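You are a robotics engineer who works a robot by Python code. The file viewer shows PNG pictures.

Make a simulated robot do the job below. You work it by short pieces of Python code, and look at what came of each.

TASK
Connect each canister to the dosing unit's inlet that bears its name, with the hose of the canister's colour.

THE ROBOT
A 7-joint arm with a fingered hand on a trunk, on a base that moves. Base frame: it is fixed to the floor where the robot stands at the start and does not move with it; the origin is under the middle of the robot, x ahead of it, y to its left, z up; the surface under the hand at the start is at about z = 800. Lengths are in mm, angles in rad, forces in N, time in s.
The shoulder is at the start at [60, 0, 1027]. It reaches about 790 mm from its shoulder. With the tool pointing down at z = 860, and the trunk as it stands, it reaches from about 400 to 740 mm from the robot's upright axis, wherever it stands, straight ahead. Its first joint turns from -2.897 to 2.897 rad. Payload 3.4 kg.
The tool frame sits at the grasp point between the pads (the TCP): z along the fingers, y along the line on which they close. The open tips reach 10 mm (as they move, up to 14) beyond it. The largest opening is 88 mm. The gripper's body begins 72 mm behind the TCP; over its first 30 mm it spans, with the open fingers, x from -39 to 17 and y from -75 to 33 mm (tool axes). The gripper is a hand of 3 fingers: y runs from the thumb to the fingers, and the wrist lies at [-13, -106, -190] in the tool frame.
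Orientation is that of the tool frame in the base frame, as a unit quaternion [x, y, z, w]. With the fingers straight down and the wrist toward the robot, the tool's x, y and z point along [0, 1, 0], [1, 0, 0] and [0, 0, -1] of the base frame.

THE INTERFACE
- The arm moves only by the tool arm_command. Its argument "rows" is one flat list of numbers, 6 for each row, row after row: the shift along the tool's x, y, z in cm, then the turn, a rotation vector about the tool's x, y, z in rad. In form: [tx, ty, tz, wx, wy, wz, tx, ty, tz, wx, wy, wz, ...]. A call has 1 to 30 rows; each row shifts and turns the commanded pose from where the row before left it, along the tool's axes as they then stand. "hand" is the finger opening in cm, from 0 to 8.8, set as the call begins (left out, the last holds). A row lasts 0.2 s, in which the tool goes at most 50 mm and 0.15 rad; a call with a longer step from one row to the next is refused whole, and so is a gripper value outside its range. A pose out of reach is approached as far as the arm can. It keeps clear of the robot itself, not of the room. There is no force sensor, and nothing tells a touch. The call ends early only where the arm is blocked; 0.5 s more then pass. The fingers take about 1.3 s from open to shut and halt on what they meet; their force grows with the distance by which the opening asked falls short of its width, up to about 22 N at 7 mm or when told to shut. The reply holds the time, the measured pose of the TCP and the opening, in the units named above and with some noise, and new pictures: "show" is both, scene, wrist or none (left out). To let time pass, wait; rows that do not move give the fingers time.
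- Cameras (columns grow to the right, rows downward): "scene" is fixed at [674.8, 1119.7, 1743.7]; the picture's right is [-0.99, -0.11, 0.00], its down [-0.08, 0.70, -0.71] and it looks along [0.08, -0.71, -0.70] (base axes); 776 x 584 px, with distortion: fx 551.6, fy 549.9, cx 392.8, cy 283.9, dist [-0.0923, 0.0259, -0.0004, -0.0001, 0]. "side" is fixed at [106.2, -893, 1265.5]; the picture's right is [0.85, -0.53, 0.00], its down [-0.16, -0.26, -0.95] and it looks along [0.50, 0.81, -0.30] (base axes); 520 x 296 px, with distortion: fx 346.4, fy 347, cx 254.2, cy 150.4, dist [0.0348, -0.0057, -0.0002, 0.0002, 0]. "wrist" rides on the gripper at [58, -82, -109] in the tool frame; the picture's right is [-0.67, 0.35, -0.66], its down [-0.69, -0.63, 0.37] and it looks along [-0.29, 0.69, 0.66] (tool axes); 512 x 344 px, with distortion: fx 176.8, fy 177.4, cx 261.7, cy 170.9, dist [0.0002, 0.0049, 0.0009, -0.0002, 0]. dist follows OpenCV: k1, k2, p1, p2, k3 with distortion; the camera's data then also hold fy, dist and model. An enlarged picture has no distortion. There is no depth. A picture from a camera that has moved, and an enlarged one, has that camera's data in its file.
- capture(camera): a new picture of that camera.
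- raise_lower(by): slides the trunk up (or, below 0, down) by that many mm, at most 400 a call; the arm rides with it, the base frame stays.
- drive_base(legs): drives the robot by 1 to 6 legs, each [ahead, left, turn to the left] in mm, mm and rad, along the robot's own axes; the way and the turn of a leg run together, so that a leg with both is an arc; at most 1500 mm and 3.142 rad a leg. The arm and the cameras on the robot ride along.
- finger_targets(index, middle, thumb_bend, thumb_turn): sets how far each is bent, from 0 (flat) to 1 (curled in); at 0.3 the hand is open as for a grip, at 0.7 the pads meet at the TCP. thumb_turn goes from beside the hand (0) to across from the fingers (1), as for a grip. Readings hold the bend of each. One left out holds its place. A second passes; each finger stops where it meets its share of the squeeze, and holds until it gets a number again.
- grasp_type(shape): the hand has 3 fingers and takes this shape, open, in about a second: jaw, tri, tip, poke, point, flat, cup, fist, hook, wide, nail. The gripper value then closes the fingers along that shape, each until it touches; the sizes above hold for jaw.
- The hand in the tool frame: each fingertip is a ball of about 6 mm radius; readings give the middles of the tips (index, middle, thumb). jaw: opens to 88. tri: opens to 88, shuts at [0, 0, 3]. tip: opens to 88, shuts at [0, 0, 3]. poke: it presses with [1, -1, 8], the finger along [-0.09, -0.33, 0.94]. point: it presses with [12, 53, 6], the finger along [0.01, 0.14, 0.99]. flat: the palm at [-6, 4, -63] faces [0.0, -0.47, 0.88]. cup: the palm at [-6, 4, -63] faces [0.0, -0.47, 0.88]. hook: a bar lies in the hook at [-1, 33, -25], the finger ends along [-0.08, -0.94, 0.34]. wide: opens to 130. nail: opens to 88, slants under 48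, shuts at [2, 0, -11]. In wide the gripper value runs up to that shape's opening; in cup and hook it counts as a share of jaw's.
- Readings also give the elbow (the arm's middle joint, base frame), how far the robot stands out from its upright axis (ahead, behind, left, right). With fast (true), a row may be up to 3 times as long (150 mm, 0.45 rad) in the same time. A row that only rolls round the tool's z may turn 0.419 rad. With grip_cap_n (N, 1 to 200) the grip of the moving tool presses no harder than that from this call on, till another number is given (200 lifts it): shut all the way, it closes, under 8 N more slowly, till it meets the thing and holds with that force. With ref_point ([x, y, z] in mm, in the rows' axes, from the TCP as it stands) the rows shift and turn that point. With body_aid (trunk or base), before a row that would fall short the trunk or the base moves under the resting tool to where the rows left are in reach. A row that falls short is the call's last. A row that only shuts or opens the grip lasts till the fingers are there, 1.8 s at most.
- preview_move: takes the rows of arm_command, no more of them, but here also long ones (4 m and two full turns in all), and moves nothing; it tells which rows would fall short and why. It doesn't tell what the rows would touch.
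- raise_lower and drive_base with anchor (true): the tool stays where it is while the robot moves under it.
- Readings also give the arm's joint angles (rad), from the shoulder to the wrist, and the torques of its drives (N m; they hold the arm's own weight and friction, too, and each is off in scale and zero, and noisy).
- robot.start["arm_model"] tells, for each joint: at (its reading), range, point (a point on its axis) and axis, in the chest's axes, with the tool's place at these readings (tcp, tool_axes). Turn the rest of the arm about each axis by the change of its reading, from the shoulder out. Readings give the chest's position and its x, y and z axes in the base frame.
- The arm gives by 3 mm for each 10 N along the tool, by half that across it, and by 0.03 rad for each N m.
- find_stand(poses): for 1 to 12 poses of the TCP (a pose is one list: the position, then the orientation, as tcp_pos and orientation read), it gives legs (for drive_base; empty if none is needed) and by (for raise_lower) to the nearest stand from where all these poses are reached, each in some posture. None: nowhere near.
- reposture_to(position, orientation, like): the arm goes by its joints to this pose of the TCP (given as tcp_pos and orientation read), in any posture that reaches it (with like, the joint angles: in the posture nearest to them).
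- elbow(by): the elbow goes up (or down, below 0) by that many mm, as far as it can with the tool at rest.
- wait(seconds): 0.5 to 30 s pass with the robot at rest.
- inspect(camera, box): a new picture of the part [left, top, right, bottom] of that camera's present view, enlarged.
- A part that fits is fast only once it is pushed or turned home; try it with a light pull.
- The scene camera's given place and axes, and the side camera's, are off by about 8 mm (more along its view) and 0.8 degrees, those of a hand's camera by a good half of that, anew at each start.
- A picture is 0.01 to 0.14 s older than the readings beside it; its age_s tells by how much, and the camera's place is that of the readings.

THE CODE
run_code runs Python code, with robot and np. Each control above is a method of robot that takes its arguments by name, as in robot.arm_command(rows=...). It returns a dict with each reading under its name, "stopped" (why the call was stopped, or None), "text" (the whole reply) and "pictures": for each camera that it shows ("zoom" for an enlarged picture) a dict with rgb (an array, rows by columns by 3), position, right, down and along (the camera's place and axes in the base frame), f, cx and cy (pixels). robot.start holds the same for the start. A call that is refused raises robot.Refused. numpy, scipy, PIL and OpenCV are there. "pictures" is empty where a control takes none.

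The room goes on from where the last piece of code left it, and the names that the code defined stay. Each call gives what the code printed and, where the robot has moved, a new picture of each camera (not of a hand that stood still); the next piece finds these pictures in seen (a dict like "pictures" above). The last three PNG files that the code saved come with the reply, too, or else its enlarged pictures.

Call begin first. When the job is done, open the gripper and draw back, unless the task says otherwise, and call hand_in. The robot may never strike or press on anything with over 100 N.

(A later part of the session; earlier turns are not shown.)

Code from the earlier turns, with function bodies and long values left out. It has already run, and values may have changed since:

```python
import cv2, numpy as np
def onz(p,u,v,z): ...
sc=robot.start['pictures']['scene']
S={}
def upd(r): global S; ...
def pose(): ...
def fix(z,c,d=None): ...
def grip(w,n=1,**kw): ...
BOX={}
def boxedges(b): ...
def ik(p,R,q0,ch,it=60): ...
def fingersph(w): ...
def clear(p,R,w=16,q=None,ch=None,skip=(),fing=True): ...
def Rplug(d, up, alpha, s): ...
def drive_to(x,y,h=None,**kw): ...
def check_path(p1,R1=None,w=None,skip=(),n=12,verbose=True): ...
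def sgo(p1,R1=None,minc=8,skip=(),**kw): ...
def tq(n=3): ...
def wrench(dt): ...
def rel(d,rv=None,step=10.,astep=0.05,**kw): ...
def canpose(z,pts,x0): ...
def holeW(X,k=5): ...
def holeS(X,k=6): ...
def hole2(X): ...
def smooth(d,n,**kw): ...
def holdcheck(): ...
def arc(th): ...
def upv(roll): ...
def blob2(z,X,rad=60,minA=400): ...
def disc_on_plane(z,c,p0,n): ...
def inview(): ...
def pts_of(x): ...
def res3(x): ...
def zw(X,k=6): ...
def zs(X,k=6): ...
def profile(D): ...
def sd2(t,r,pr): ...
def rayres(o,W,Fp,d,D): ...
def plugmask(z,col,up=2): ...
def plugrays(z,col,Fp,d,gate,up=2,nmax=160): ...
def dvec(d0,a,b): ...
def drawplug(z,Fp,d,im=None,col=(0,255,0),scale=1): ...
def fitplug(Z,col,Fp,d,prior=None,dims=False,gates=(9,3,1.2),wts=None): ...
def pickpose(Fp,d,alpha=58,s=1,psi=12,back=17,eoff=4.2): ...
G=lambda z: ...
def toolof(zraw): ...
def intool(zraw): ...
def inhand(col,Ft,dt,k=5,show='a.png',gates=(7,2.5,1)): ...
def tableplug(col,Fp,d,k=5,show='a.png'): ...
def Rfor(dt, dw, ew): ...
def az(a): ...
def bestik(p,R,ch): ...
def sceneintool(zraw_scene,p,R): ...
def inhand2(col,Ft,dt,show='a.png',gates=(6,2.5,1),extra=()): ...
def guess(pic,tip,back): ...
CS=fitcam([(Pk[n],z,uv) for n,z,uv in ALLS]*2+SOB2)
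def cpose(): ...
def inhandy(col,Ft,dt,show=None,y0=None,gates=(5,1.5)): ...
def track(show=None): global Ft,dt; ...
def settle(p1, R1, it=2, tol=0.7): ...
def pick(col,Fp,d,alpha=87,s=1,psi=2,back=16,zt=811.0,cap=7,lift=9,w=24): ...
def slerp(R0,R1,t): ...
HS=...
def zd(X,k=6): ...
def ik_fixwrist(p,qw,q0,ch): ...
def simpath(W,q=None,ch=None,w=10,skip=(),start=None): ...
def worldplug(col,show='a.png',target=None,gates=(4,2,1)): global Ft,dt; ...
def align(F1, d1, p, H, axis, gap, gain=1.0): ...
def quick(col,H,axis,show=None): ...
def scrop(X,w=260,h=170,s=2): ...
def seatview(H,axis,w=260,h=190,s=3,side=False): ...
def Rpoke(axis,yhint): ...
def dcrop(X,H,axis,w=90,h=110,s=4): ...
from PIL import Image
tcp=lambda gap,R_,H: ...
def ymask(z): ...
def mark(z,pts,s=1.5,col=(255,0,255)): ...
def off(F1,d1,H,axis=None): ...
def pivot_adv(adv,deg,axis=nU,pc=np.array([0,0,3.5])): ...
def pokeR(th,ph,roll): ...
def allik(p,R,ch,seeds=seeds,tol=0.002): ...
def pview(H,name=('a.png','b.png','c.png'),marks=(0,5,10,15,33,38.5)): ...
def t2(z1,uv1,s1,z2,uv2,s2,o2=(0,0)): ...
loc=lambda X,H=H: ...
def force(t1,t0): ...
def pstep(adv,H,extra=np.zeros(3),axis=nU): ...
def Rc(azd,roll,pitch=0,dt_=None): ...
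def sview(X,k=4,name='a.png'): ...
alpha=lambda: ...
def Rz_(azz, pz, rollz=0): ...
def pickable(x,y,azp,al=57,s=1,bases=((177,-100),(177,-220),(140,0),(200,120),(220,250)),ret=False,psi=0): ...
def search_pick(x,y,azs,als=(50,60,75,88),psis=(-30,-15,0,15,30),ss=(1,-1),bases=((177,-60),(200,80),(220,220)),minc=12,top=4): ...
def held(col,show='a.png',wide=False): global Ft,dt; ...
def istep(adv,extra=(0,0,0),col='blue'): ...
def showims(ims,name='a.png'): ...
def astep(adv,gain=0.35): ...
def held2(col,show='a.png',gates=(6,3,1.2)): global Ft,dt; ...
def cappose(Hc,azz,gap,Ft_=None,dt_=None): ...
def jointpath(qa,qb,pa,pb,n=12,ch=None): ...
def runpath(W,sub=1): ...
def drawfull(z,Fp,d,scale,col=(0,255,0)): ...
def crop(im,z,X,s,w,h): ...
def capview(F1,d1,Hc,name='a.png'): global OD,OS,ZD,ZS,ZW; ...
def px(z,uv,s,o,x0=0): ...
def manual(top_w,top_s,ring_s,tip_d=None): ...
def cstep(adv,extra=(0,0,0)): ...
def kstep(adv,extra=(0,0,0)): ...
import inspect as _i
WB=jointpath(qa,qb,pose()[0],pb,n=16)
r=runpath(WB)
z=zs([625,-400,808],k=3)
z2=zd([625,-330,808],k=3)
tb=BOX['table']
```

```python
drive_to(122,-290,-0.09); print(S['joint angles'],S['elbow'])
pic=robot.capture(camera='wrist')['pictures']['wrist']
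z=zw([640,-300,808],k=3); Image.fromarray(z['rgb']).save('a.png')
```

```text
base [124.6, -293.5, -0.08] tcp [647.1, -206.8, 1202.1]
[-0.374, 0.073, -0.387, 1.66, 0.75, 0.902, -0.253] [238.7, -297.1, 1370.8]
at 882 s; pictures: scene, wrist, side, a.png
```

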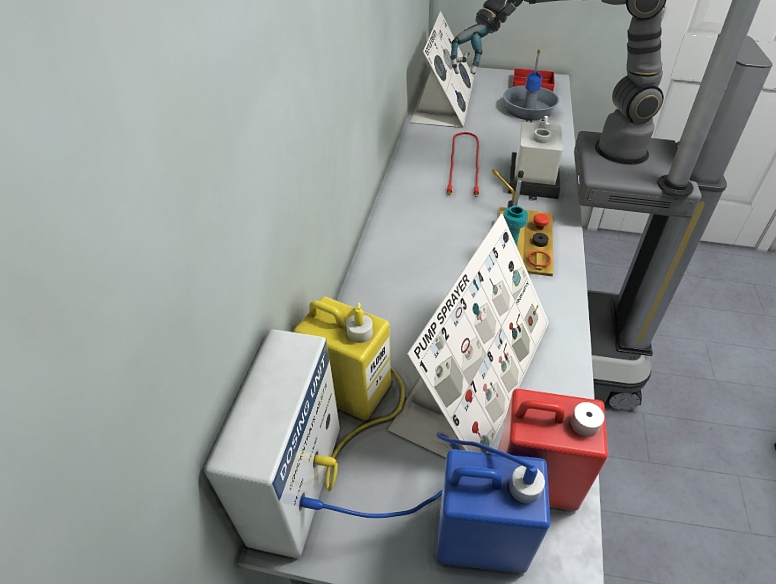

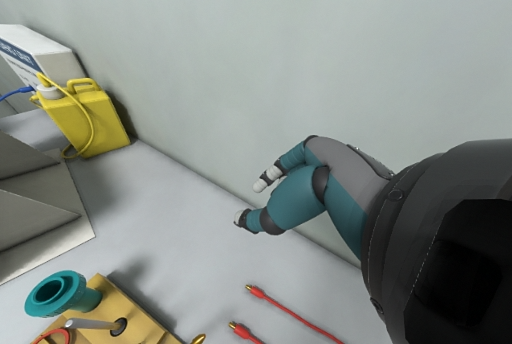

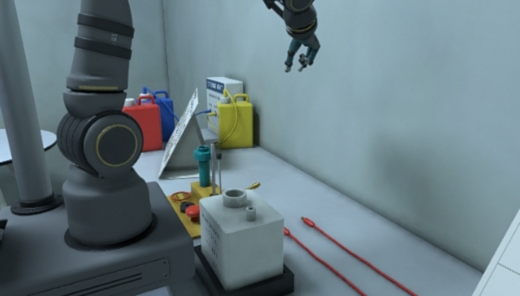

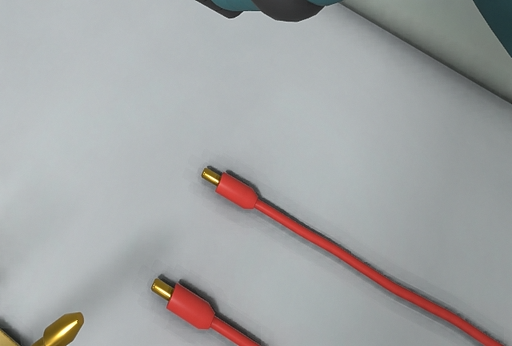

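```python
F,d=guess(z,(205,172),(252,201)); print(F,d)
F2,d2=guess(z,(155,285),(209,317)); print(F2,d2)
pp,Rp=pickpose(F,d,alpha=55,s=1,psi=-6,back=15.5,eoff=0); pp[2]=811
simpath([(pp+[0,0,200],Rp),(pp+[0,0,60],Rp),(pp,Rp)],w=26,skip=('table',))
```

```text
[ 665.122 -257.315  808.3  ] [0.033 0.999 0.   ]
[ 585.537 -256.191  808.3  ] [-0.013  1.     0.   ]
[ 665. -273. 1011.] [-0.16  0.43 -0.36  1.85  1.25  0.77 -0.85] elbow [ 323. -298. 1337.] (127, 'nozzle', 'f2') 0.001
[ 665. -273.  871.] [-0.05  0.78 -0.23  1.83  1.67  0.71 -1.34] elbow [ 392. -312. 1274.] (62, 'tank', 'h5') 0.001
[ 665. -273.  811.] [-0.02  0.97 -0.19  1.75  1.8   0.71 -1.51] elbow [ 418. -319. 1233.] (35, 'tank', 'fore0.8') 0.0
at 882 s; pictures: none, as the robot has not moved
```

```python
sgo(pp+[0,0,200],Rp,minc=30,skip=('table',)); print(S['joint angles'],S['elbow'])
sgo(pp+[0,0,60],Rp,minc=25,skip=('table',)); print(S['joint angles'],S['elbow'])
sgo(pp+[0,0,25],Rp,minc=20,skip=('table',),step=12); print(S['joint angles'],S['elbow'])
F,d=tableplug('red',F,d)
```

```text
path clearance (128, 'nozzle', 'f2', np.float64(1.0)) ik 0.0 [-0.16  0.43 -0.37  1.85  1.25  0.78 -0.85]
[-0.141, 0.421, -0.337, 1.857, 1.241, 0.766, -0.852] [324.0, -300.3, 1337.4]
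path clearance (62, 'tank', 'h5', np.float64(1.0)) ik 0.0009 [-0.03  0.78 -0.2   1.83  1.65  0.69 -1.35]
[-0.037, 0.78, -0.218, 1.834, 1.663, 0.707, -1.353] [392.1, -314.1, 1276.1]
path clearance (47, 'tank', 'fore0.9', np.float64(1.0)) ik 0.0001 [-0.02  0.89 -0.19  1.79  1.75  0.7  -1.45]
[-0.017, 0.885, -0.188, 1.787, 1.745, 0.7, -1.443] [406.6, -318.2, 1251.6]
plug [ 662.972 -255.35   808.3  ] [0.019 1.    0.   ] {'n': [155], 'med': [0.04]}
at 887 s; pictures: scene, wrist, side, a.png
```

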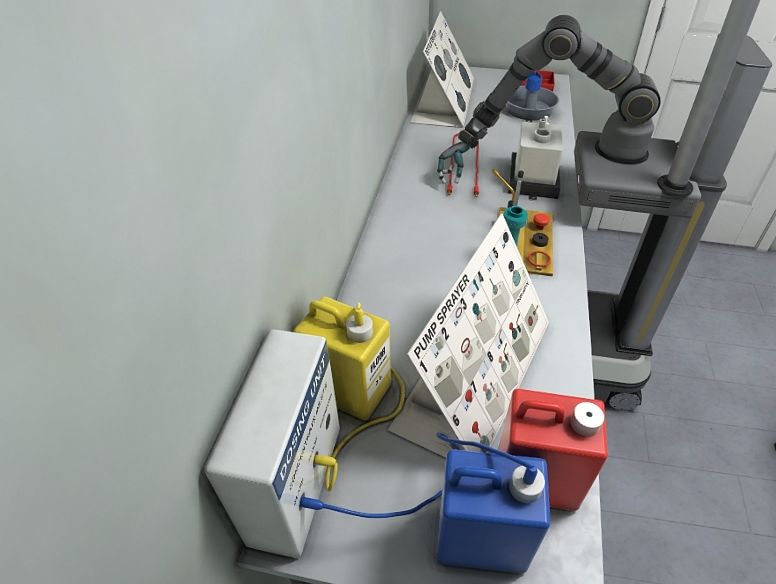

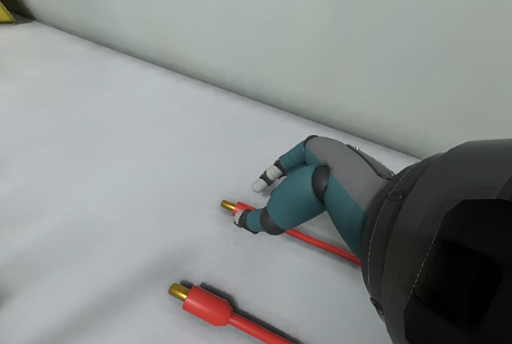

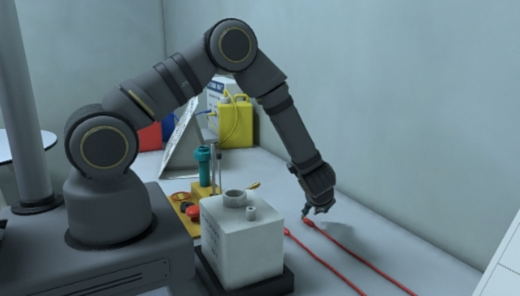

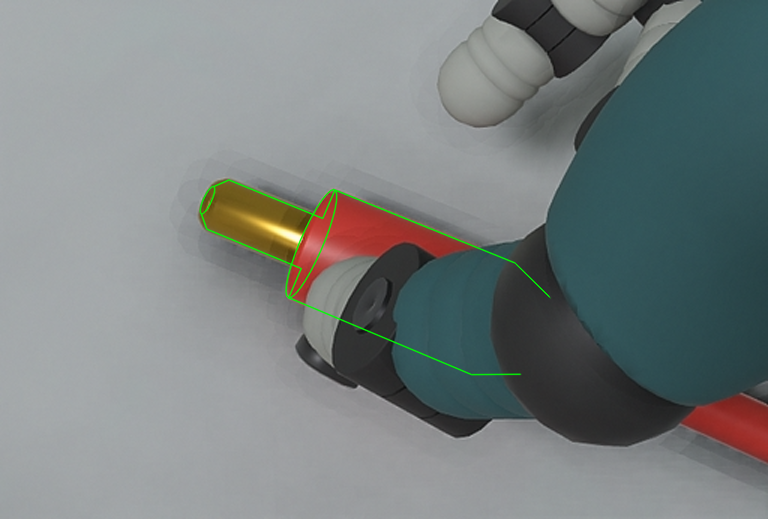

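```python
pp,Rp=pickpose(F,d,alpha=55,s=1,psi=-2,back=15.5,eoff=0); pp[2]=811
check_path(pp,Rp,skip=('table',))
Ft,dt=pick('red',F,d,alpha=55,s=1,psi=-2,back=15.5,zt=811,cap=7,w=26)
grip(0,n=3,grip_cap_n=10); print(S['width'],S['fingertips'])
Ft,dt=held('red')
```

```text
path clearance (25, 'tank', 'fore0.8', np.float64(1.0)) ik 0.0001 [ 0.01  0.96 -0.16  1.79  1.91  0.74 -1.67]
plug [ 664.776 -254.386  808.3  ] [0.013 1.    0.   ] {'n': [206], 'med': [0.05]}
at [-0.334 -2.049  0.249]
closed [-0.318 -2.164  0.26 ] 10.3 [[0.4, 13.4, 3.0], [-7.2, -3.8, -49.5], [0.1, -11.1, 2.8]]
expected [12.804  0.172 12.532] [ 0.82  -0.012  0.572]
lifted 10.3 [[0.4, 13.4, 3.0], [-7.2, -3.8, -49.5], [0.1, -11.1, 2.8]]
10.4 [[0.0, 13.2, 2.9], [-7.3, -1.4, -50.0], [1.4, -10.3, 4.2]]
t 894.9 alpha 56.9 face 13.7 z0 3.2 w 10.4 [0.0, 13.2, 2.9] [1.4, -10.3, 4.2] {'n': [194], 'med': [0.05]}
at 895 s; pictures: scene, wrist, side, a.png
```

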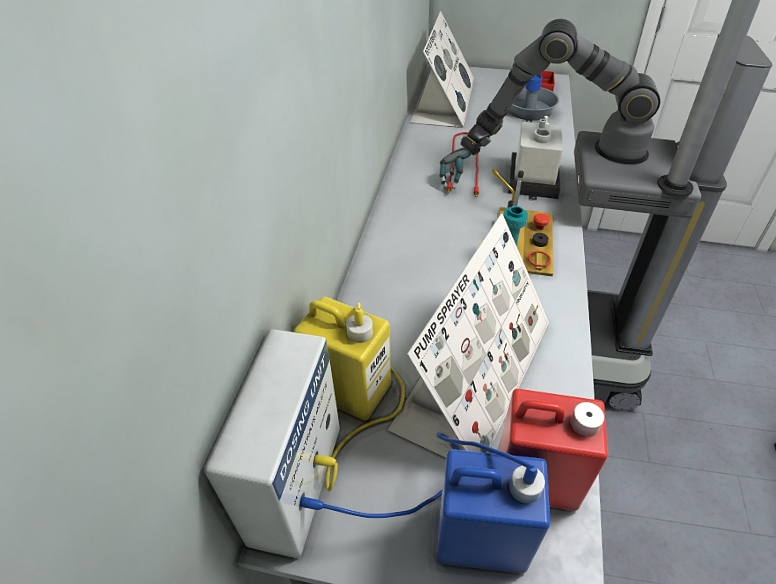

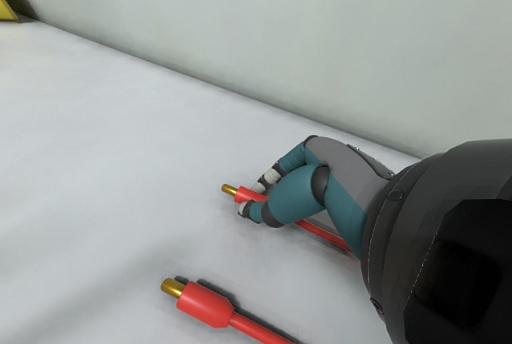

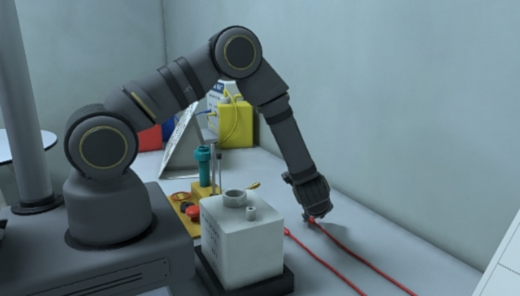

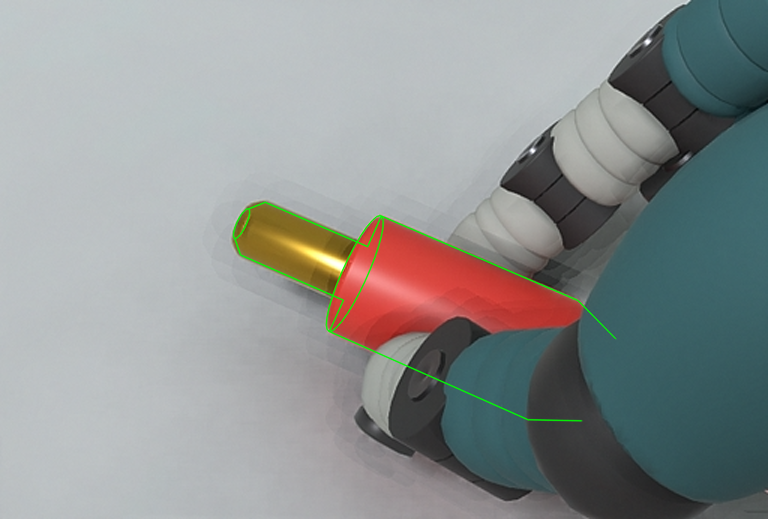

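```python
p,R=pose()
sgo(np.array([730,-235,850.]),R,minc=15,skip=('table',),step=12)
sgo(np.array([770,-140,880.]),R,minc=15,skip=('table',),step=15); print(S['joint angles'],S['width'])
Ft,dt=held('red')
Image.fromarray(zs([700,-250,808],k=3)['rgb']).save('b.png')
```

```text
path clearance (34, 'tank', 'fore0.8', np.float64(0.08)) ik 0.0004 [-0.08  0.97 -0.15  1.55  1.73  0.62 -1.33]
path clearance (66, 'wall', 'h0', np.float64(1.0)) ik 0.0007 [-0.26  1.   -0.13  1.36  1.59  0.47 -1.  ]
[-0.272, 0.997, -0.15, 1.367, 1.595, 0.478, -0.997] 10.6
t 899.8 alpha 57.2 face 13.2 z0 2.8 w 10.6 [-0.2, 12.4, 3.2] [-0.2, -11.3, 2.6] {'n': [199], 'med': [0.05]}
Traceback (most recent call last):
  File "code204", line 5, in <module>
    Image.fromarray(zs([700,-250,808],k=3)['rgb']).save('b.png')
                    ~~^^^^^^^^^^^^^^^^^^^^
  File "code39", line 11, in zs
    def zs(X,k=6): return F(zoomat('scene',X,k=k,pic=F(sc)))
                                                     ~^^^^
TypeError: 'numpy.ndarray' object is not callable
at 900 s; pictures: scene, wrist, side, a.png
```

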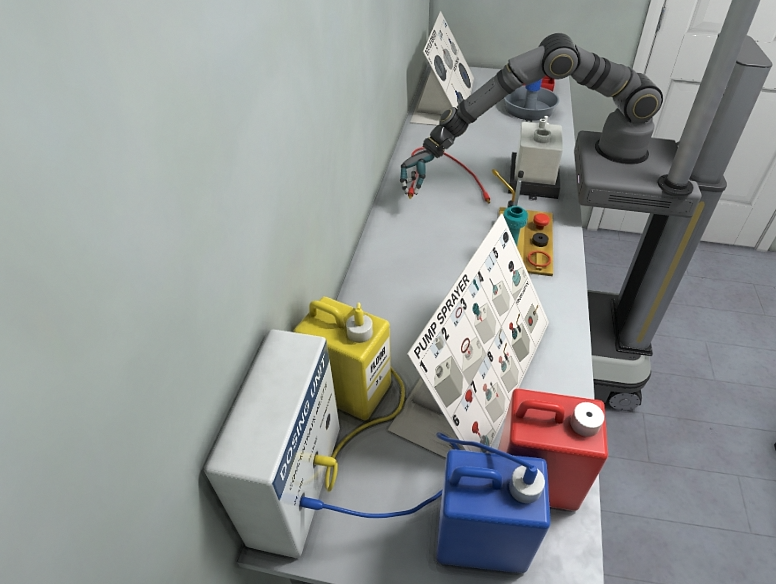

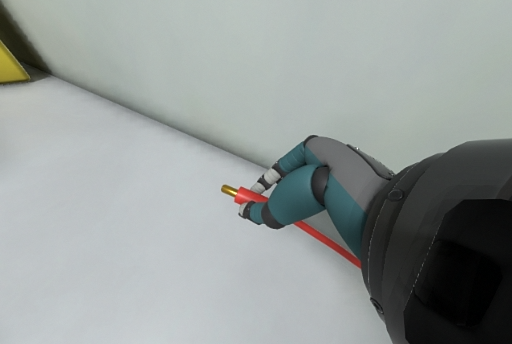

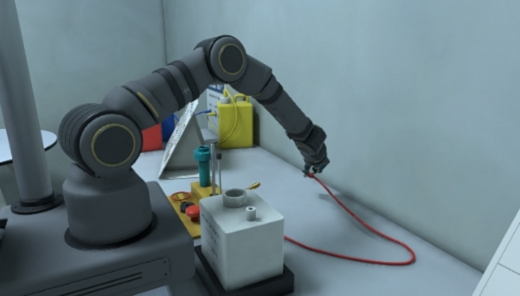

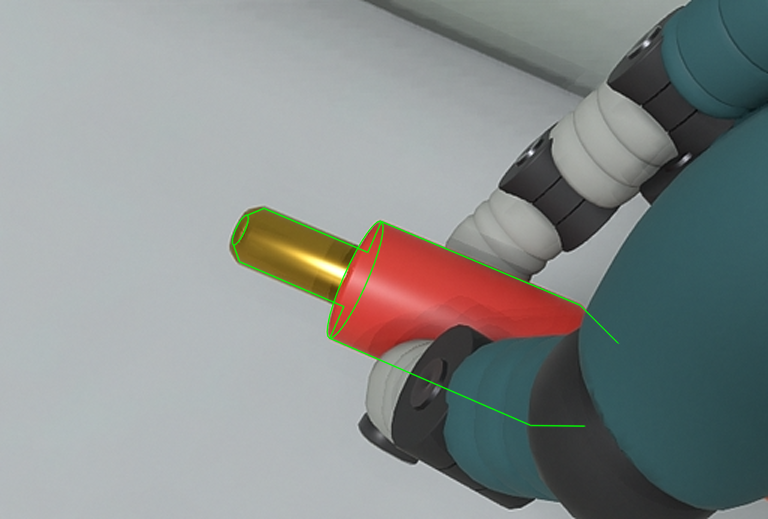

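```python
import linecache,re
hits=[]
for k_,v_ in list(linecache.cache.items()):
    if k_.startswith('code') and len(v_)>2:
        src=''.join(v_[2])
        for m in re.finditer(r'^(def F\(|F *= *lambda).*',src,flags=re.M):
            print('-----',k_); print(src[m.start():m.start()+900])
names=set()
for k_,v_ in list(linecache.cache.items()):
    if k_.startswith('code') and len(v_)>2:
        names|=set(re.findall(r'^def (\w+)\(',''.join(v_[2]),flags=re.M))|set(re.findall(r'^(\w+) *= *lambda',''.join(v_[2]),flags=re.M))
print([n for n in names if not callable(globals().get(n))])
```

```text
----- code16
F=lambda z: fix(z,CS)
Wf=lambda z: fix(z,CW)
W2=Wf(CAL[-1]['pic'])
print('red bottom', onz(F(zc),277,472,800), onz(F(zc),438,503,800))
print('table corner', onz(Wf(seen['wrist']),80,153,800))
print('handle feet',onz(F(zw),361,470,1000),onz(F(zw),590,515,1000))
zr=zoomat('scene',[770,725,1010],k=4.5)
zs2=zoomat('side',[600,750,1000],k=6)
Image.fromarray(zr['rgb']).save('a.png'); Image.fromarray(zs2['rgb']).save('b.png')
Image.fromarray(cv2.resize(CAL[-1]['pic']['rgb'][:172,:256],None,fx=4,fy=4,interpolation=cv2.INTER_CUBIC)).save('c.png')

['F', 'res']
at 900 s; pictures: none, as the robot has not moved
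```

```python
F=lambda z: fix(z,CS)
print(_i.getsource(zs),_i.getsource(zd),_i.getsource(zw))
zz=zs([600,-250,808],k=4); Image.fromarray(zz['rgb']).save('b.png')
```

```text
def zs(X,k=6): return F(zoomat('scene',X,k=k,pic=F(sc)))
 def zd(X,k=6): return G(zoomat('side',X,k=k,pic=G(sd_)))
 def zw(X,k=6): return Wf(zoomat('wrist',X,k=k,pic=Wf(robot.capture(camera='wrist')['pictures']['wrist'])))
at 900 s; pictures: b.png
```

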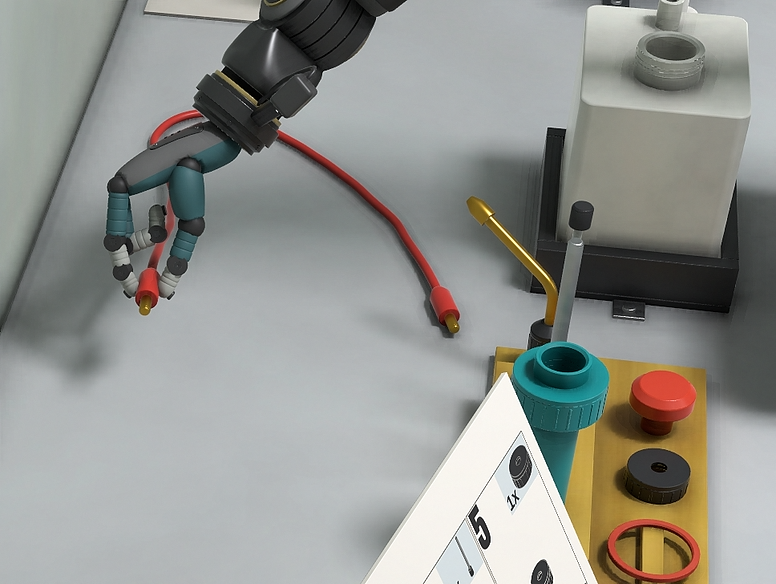

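```python
p,R=pose()
sgo(np.array([775,-150,980.]),R,minc=15,skip=('table',),step=12)
a=zs([620,-250,850],k=3)['rgb']
sgo(np.array([775,-140,1080.]),R,minc=15,skip=('table',),step=12); print(S['joint angles'],S['width'])
b=zs([620,-250,850],k=3)['rgb']
Image.fromarray(np.hstack([a,b])).save('b.png')
Ft,dt=held('red')
```

```text
path clearance (59, 'wall', 'h0', np.float64(1.0)) ik 0.0004 [-0.35  0.8  -0.29  1.38  1.32  0.59 -0.64]
path clearance (60, 'wall', 'h0', np.float64(0.08)) ik 0.0004 [-0.45  0.67 -0.42  1.29  1.08  0.73 -0.3 ]
[-0.428, 0.658, -0.401, 1.29, 1.065, 0.726, -0.3] 10.7
t 904.7 alpha 63.9 face 13.6 z0 3.9 w 10.7 [-0.2, 12.4, 3.2] [-0.3, -10.8, 3.4] {'n': [199], 'med': [0.09]}
at 905 s; pictures: scene, wrist, side, b.png, a.png
```

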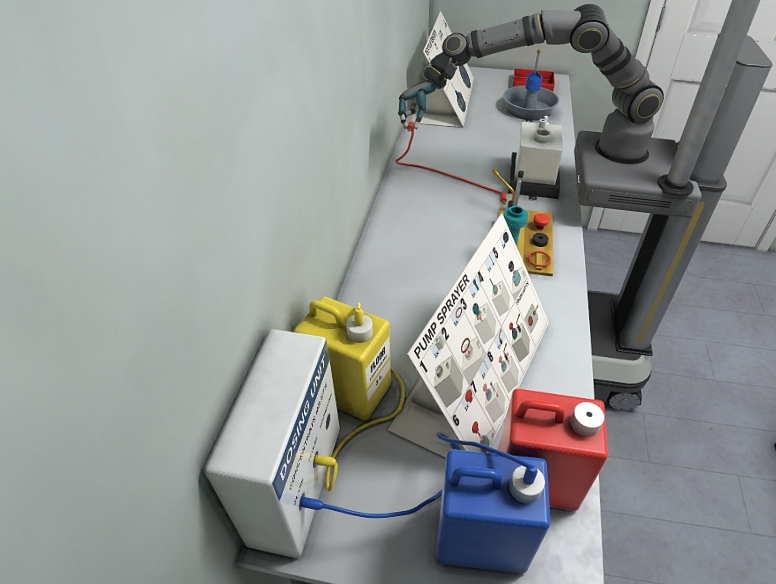

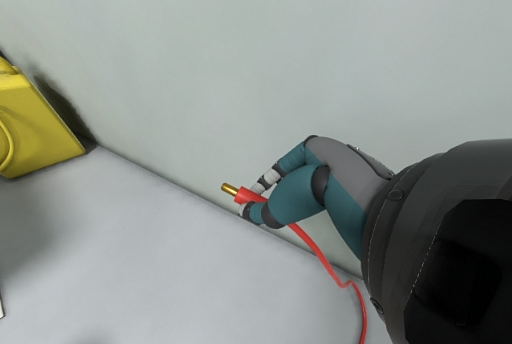

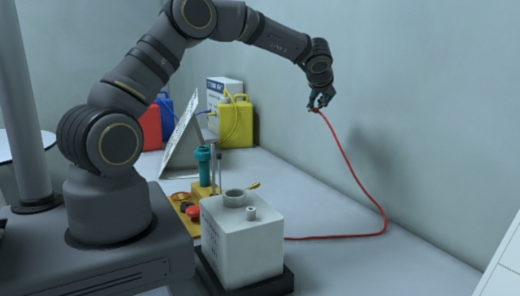

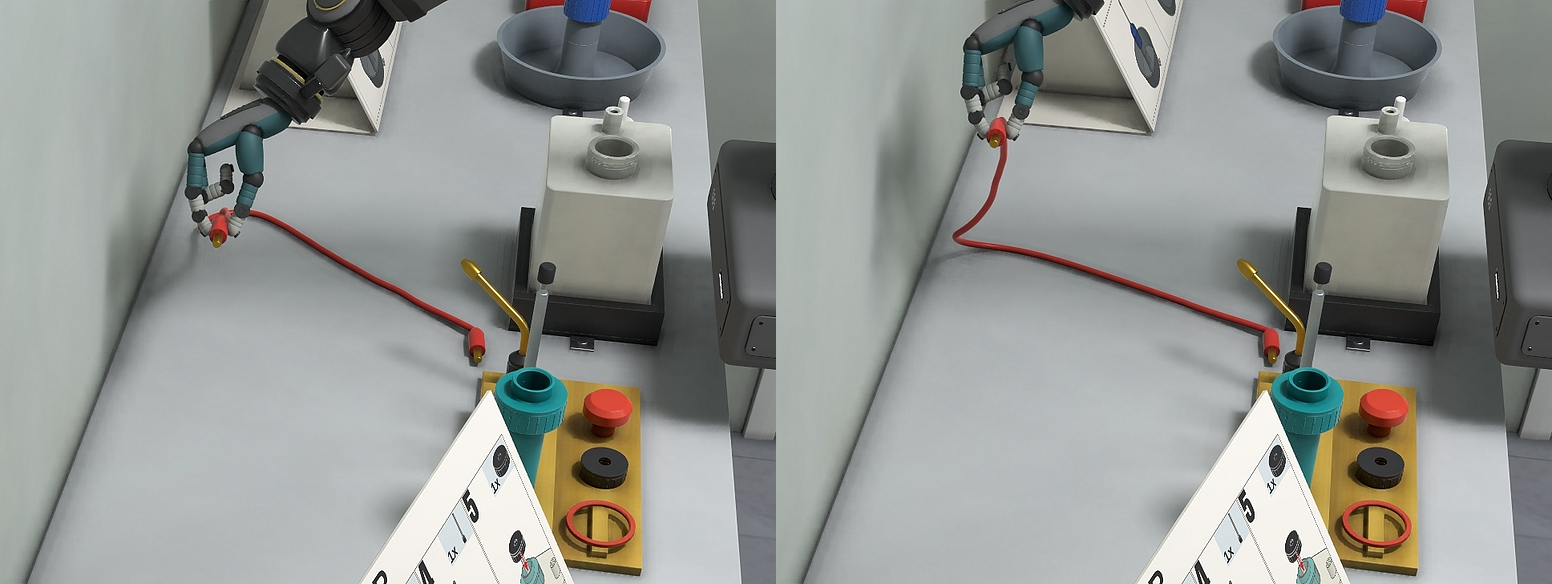

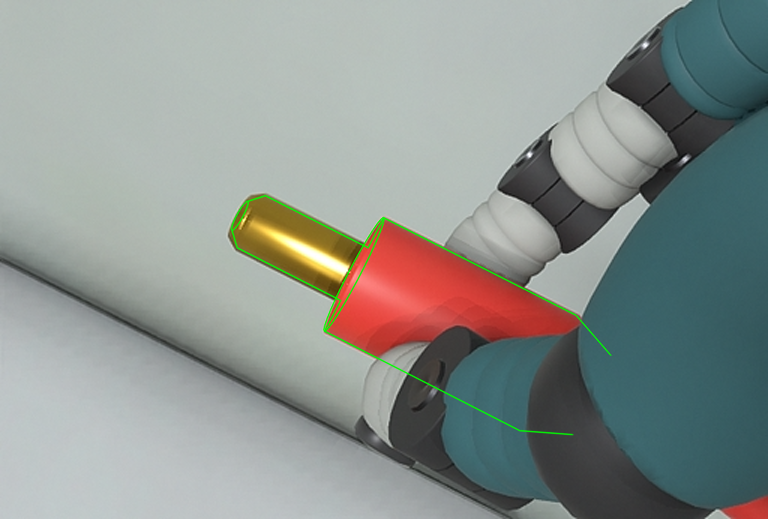

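```python
W_=[(np.array([765,-220,1170.]),Rz_(88,-35,0)),(np.array([765,-280,1260.]),Rz_(88,-18,0)),(np.array([765,-300,1350.]),Rz_(88,-5,0))]
simpath(W_)
ims=[]
for w in W_[:2]:
    sgo(w[0],w[1],minc=20,step=12,astep=0.05); print(S['joint angles'],S['width'])
    ims.append(zs([620,-250,900],k=3)['rgb'])
Image.fromarray(np.hstack(ims)).save('b.png')
Ft,dt=held('red',wide=True)
```

```text
[ 765. -220. 1170.] [-0.13  0.56 -0.32  1.3   1.35  1.01 -0.42] elbow [ 355. -300. 1317.] (63, 'wall', 'h0') 0.001
[ 765. -280. 1260.] [ 0.09  0.64 -0.29  1.05  1.51  1.27 -0.22] elbow [ 365. -338. 1304.] (59, 'wall', 'h0') 0.0
[ 765. -300. 1350.] [ 0.19  0.72 -0.24  0.76  1.64  1.34  0.07] elbow [ 375. -359. 1289.] (57, 'wall', 'h0') 0.0
path clearance (63, 'wall', 'h0', np.float64(0.08)) ik 0.001 [-0.13  0.56 -0.32  1.3   1.35  1.01 -0.42]
[-0.15, 0.572, -0.354, 1.285, 1.361, 1.025, -0.421] 10.6
path clearance (59, 'wall', 'h0', np.float64(0.83)) ik 0.0008 [ 0.07  0.65 -0.32  1.03  1.53  1.29 -0.21]
[0.084, 0.651, -0.297, 1.035, 1.522, 1.276, -0.22] 10.6
t 909.5 alpha 67.7 face 13.6 z0 4.2 w 10.6 [-0.2, 12.4, 3.2] [-0.3, -10.8, 3.4] {'n': [197], 'med': [0.09]}
at 910 s; pictures: scene, wrist, side, b.png, a.png
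```

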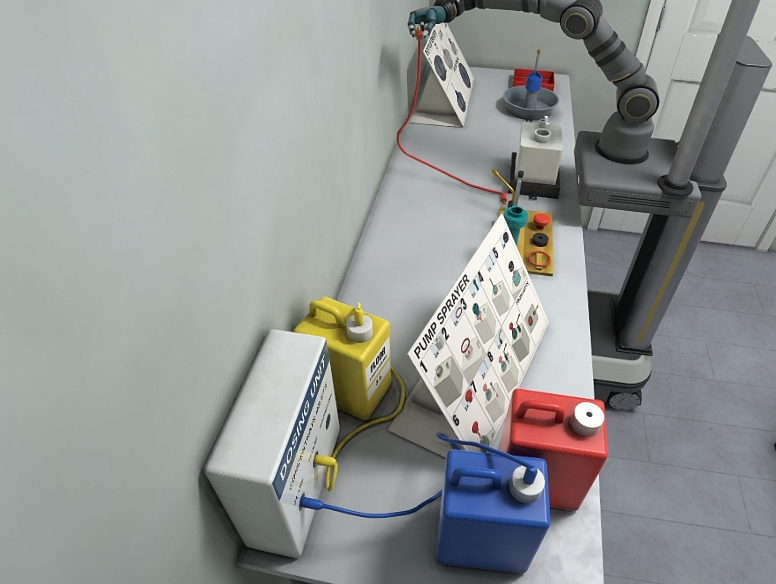

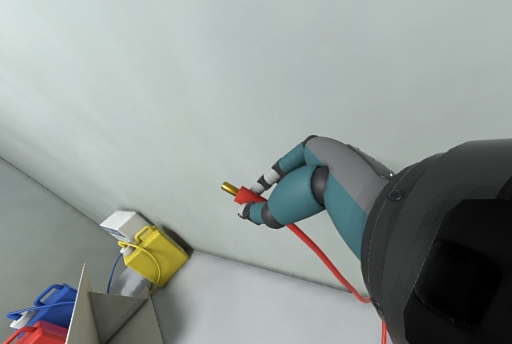

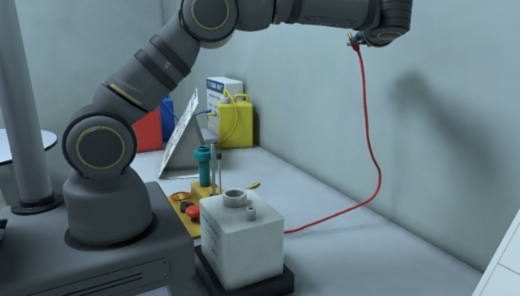

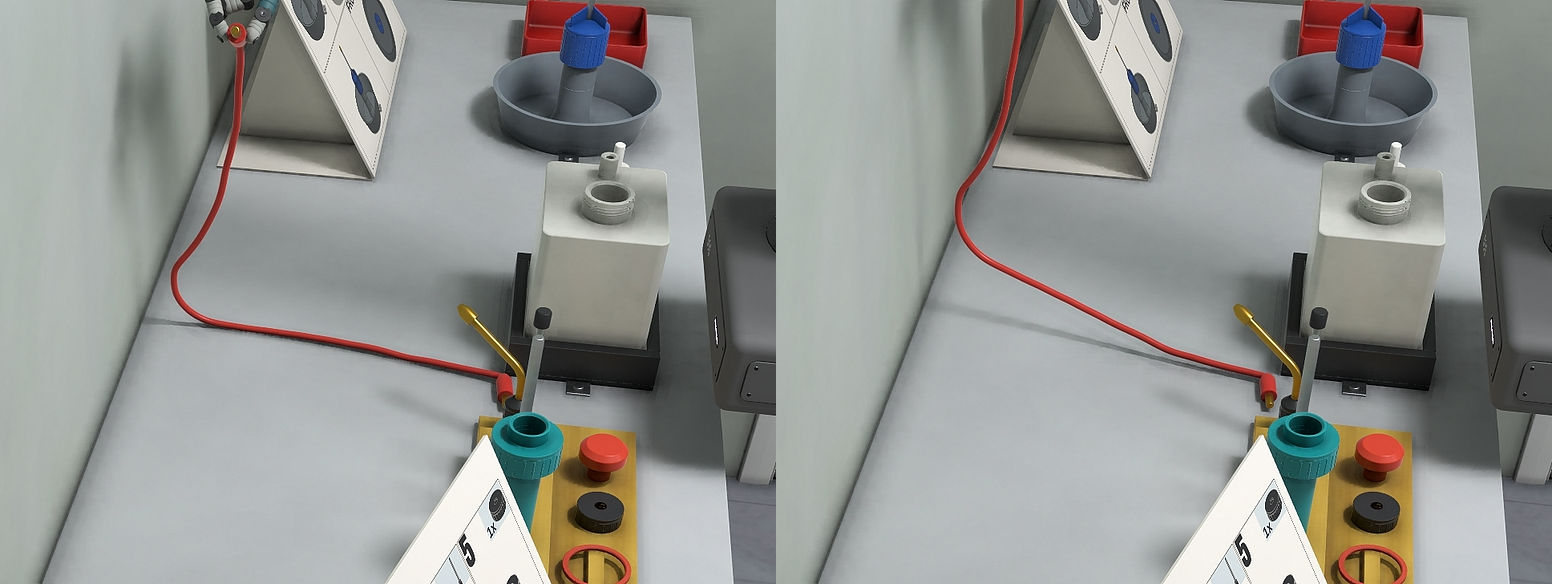

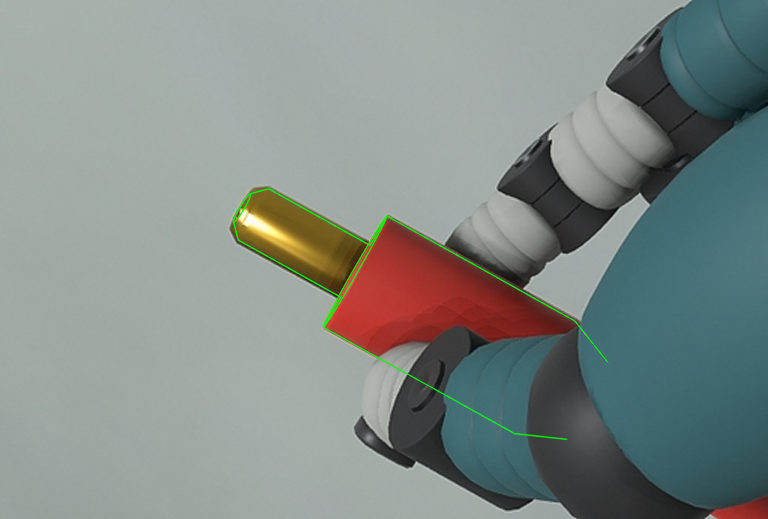

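```python
W_=[(np.array([765,-300,1350.]),Rz_(88,0,0)),(np.array([760,-300,1430.]),Rz_(88,12,0))]
simpath(W_)
ims=[]
for w in W_:
    sgo(w[0],w[1],minc=20,step=10,astep=0.05); print(S['joint angles'],S['width'])
    ims.append(zs([620,-250,900],k=3)['rgb'])
Image.fromarray(np.hstack(ims)).save('b.png')
Ft,dt=held('red',wide=True)
```

```text
[ 765. -300. 1350.] [ 0.2   0.71 -0.22  0.82  1.7   1.33  0.05] elbow [ 372. -358. 1289.] (57, 'wall', 'h0') 0.0
[ 760. -300. 1430.] [ 0.23  0.73 -0.17  0.66  1.8   1.27  0.28] elbow [ 373. -362. 1286.] (57, 'wall', 'h0') 0.0
path clearance (57, 'wall', 'h0', np.float64(0.08)) ik 0.0006 [ 0.2   0.71 -0.22  0.82  1.7   1.33  0.05]
[0.204, 0.7, -0.201, 0.84, 1.688, 1.326, 0.047] 10.8
path clearance (56, 'wall', 'h0', np.float64(0.08)) ik 0.0006 [ 0.23  0.73 -0.15  0.66  1.79  1.27  0.28]
[0.236, 0.703, -0.133, 0.691, 1.773, 1.264, 0.264] 10.8
t 916.0 alpha 66.6 face 13.6 z0 3.8 w 10.8 [-0.2, 12.4, 3.2] [-0.3, -10.8, 3.4] {'n': [207], 'med': [0.1]}
at 917 s; pictures: scene, wrist, side, b.png, a.png
```

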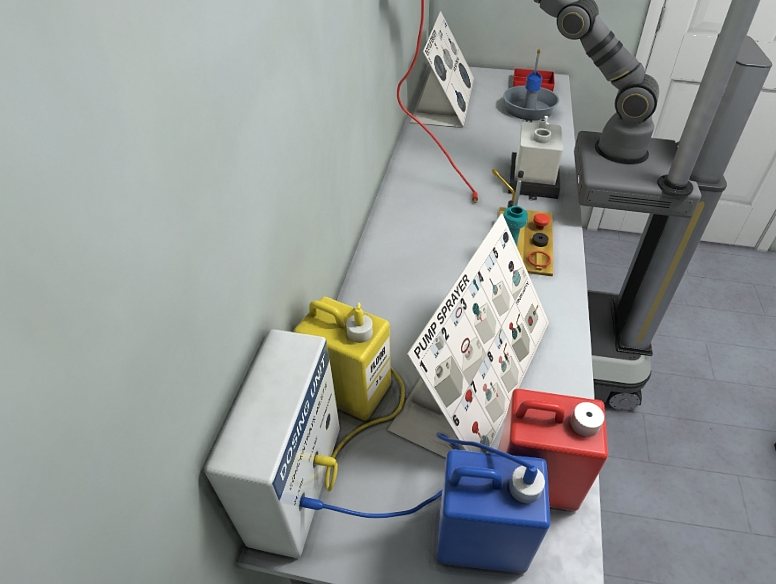

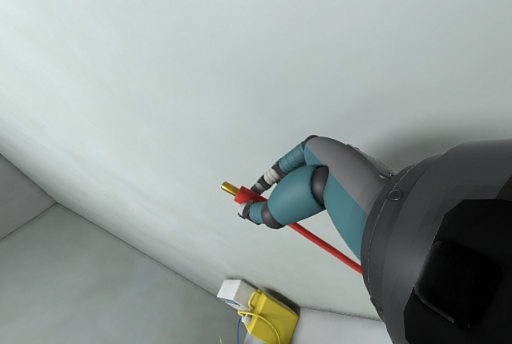

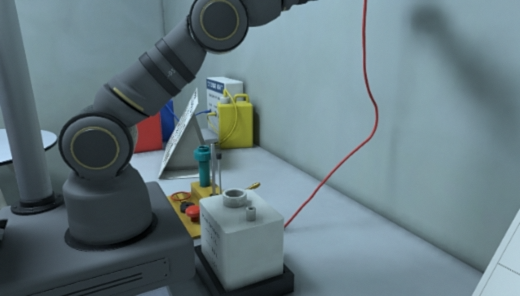

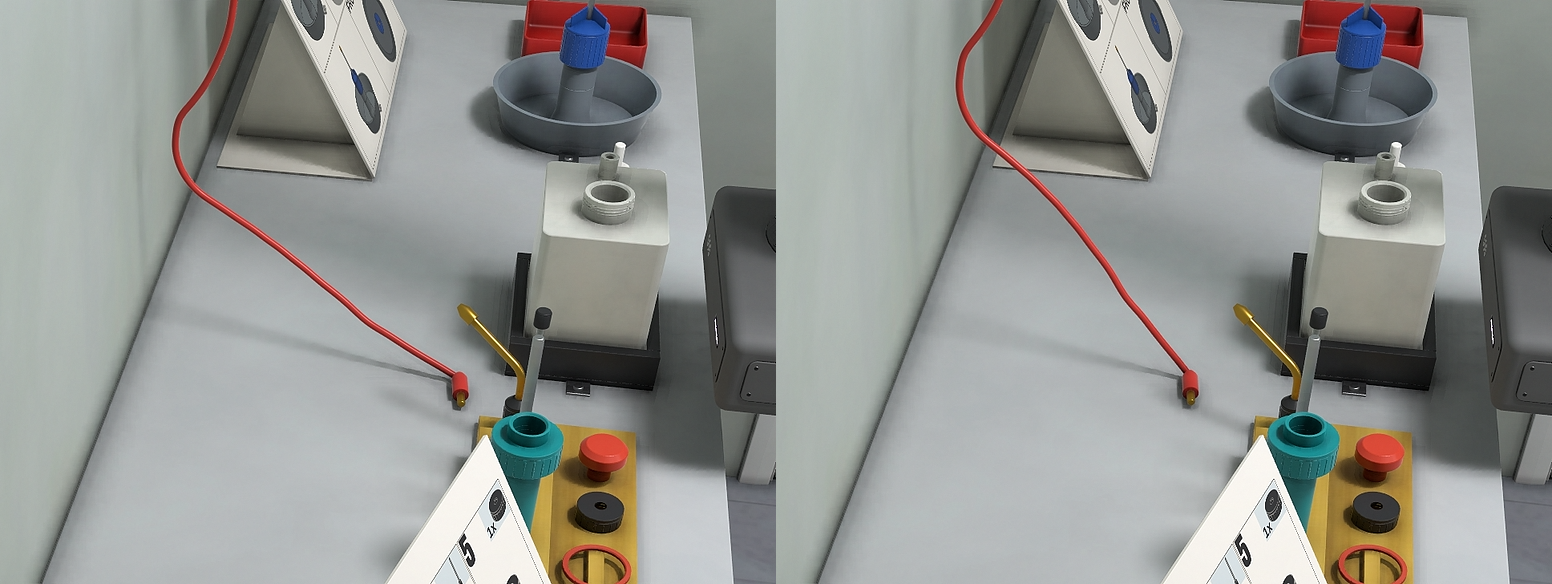

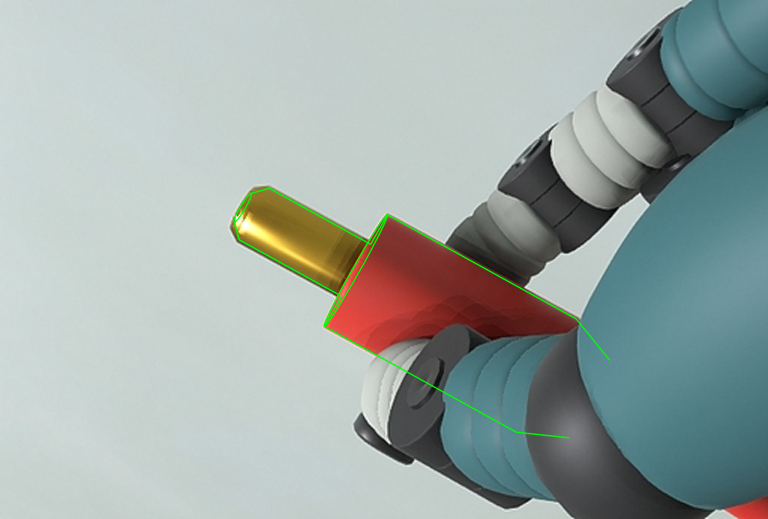

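```python
ims=[]
drive_to(140,-150,-0.085); ims.append(zs([680,-150,900],k=3)['rgb'])
drive_to(160,-10,-0.085); ims.append(zs([680,-150,900],k=3)['rgb'])
Image.fromarray(np.hstack(ims)).save('b.png'); print(S['width'])
```

```text
base [144.5, -144.9, -0.087] tcp [774.5, -154.2, 1428.8]
base [157.8, -9.8, -0.085] tcp [790.0, -14.5, 1429.2]
10.8
at 920 s; pictures: scene, wrist, side, b.png
```

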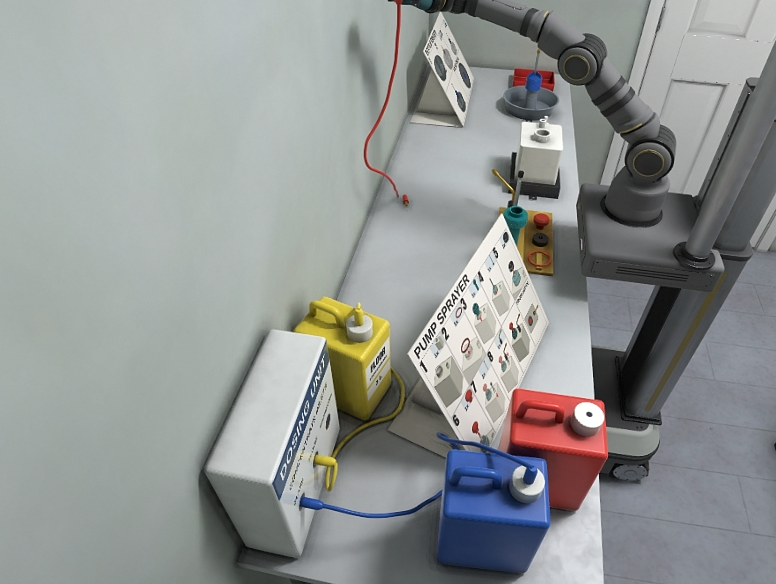

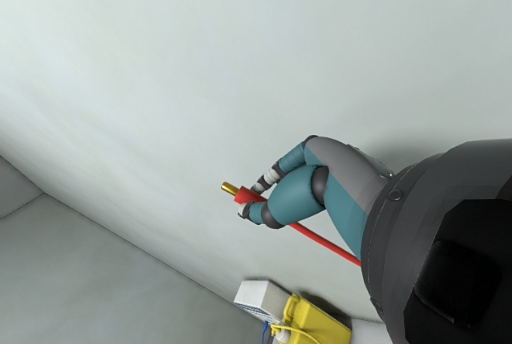

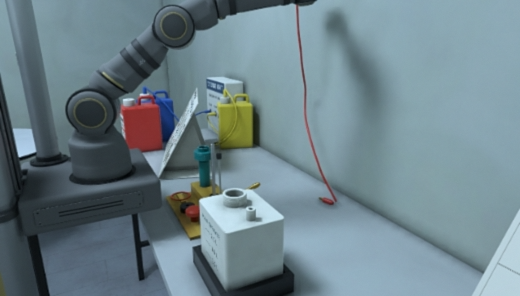

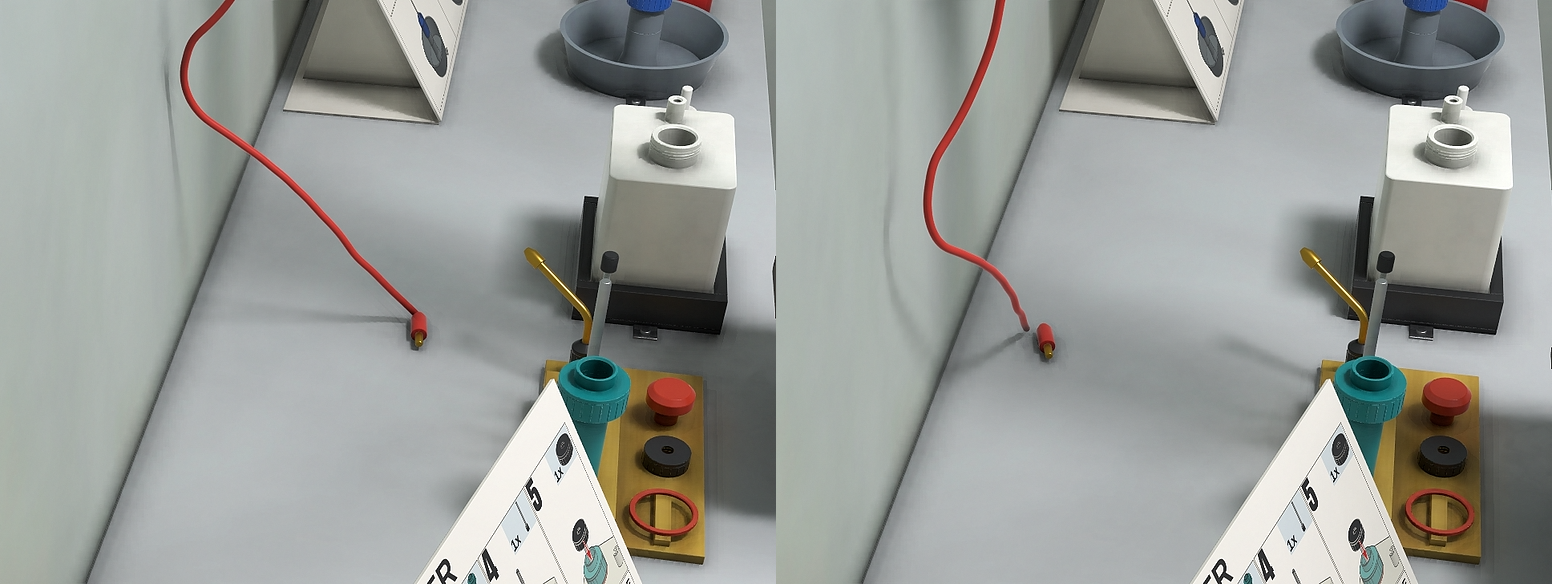

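```python
upd(robot.wait(seconds=1.0))
X=onz(F(sc),405,200,808); print(X)
sview(X,k=6,name='a.png')
```

```text
[ 791.68  -199.875  808.   ]
at 924 s; pictures: scene, wrist, side, a.png
```

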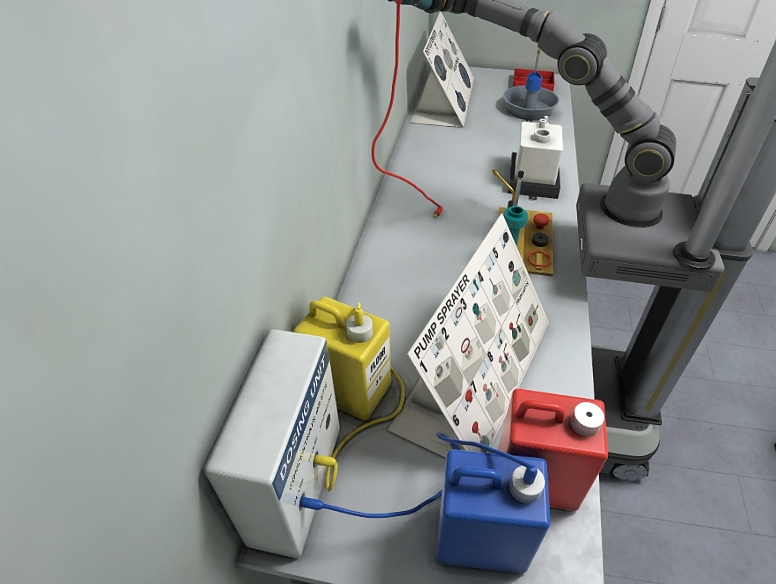

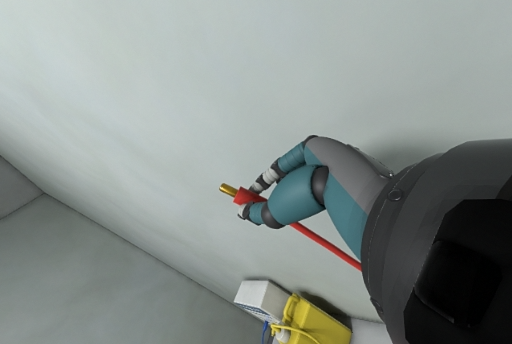

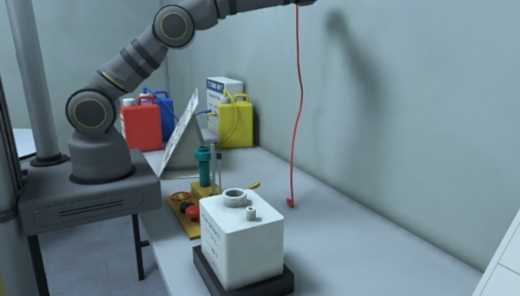

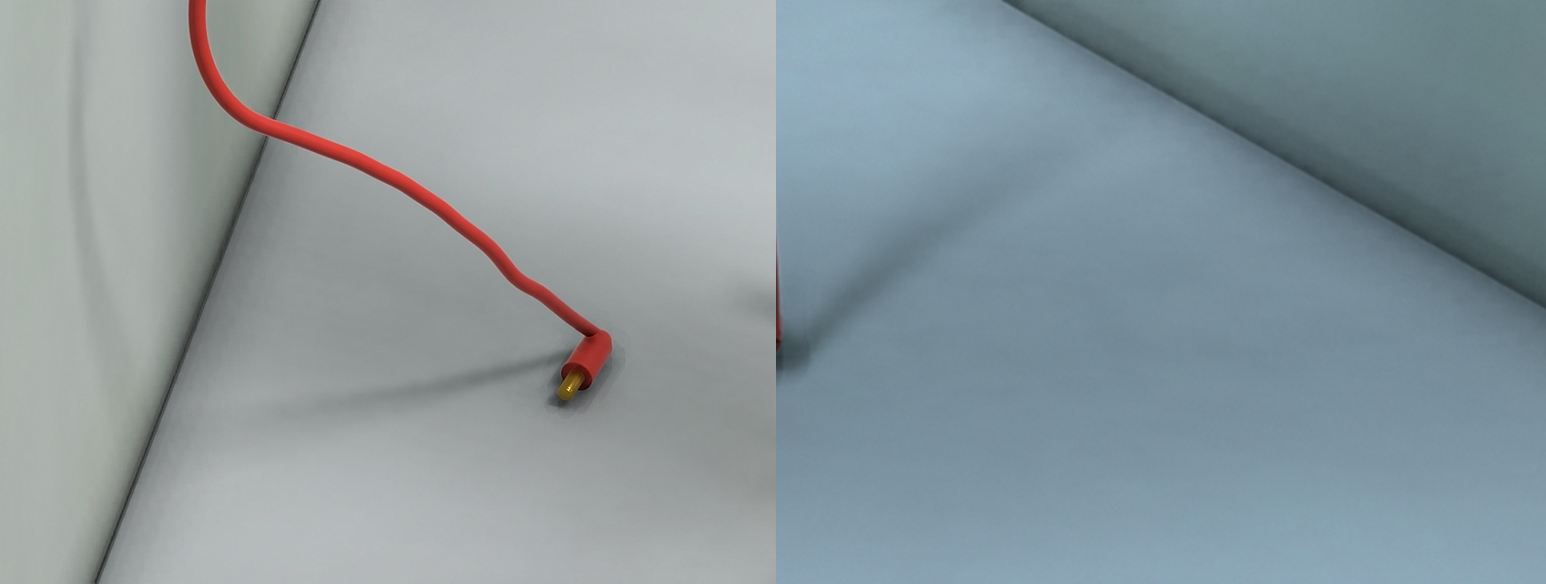

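```python
ims=[]
sgo(np.array([775,90,1390.]),Rz_(86,5,0),minc=20,step=10,astep=0.05)
drive_to(168,100,-0.088); ims.append(zs([740,0,900],k=3)['rgb'])
sgo(np.array([775,260,1280.]),Rz_(84,-12,0),minc=20,step=10,astep=0.05); print(S['joint angles'])
ims.append(zs([740,0,900],k=3)['rgb'])
Image.fromarray(np.hstack(ims)).save('b.png'); print(S['width'])
Ft,dt=held('red',wide=True)
```

```text
path clearance (60, 'wall', 'h0', np.float64(0.08)) ik 0.001 [ 0.01  0.39 -0.11  1.23  1.72  1.05 -0.04]
base [166.2, 97.1, -0.094] tcp [785.0, 193.0, 1388.6]
path clearance (86, 'wall', 'h0', np.float64(0.08)) ik 0.0007 [-0.12  0.31 -0.07  1.51  1.59  0.84 -0.32]
[-0.112, 0.311, -0.052, 1.51, 1.592, 0.827, -0.318]
8.7
t 933.0 alpha 70.3 face 13.8 z0 3.9 w 8.7 [-0.4, 12.2, 2.7] [-0.2, -11.4, 3.1] {'n': [193], 'med': [0.07]}
at 934 s; pictures: scene, wrist, side, b.png, a.png
```

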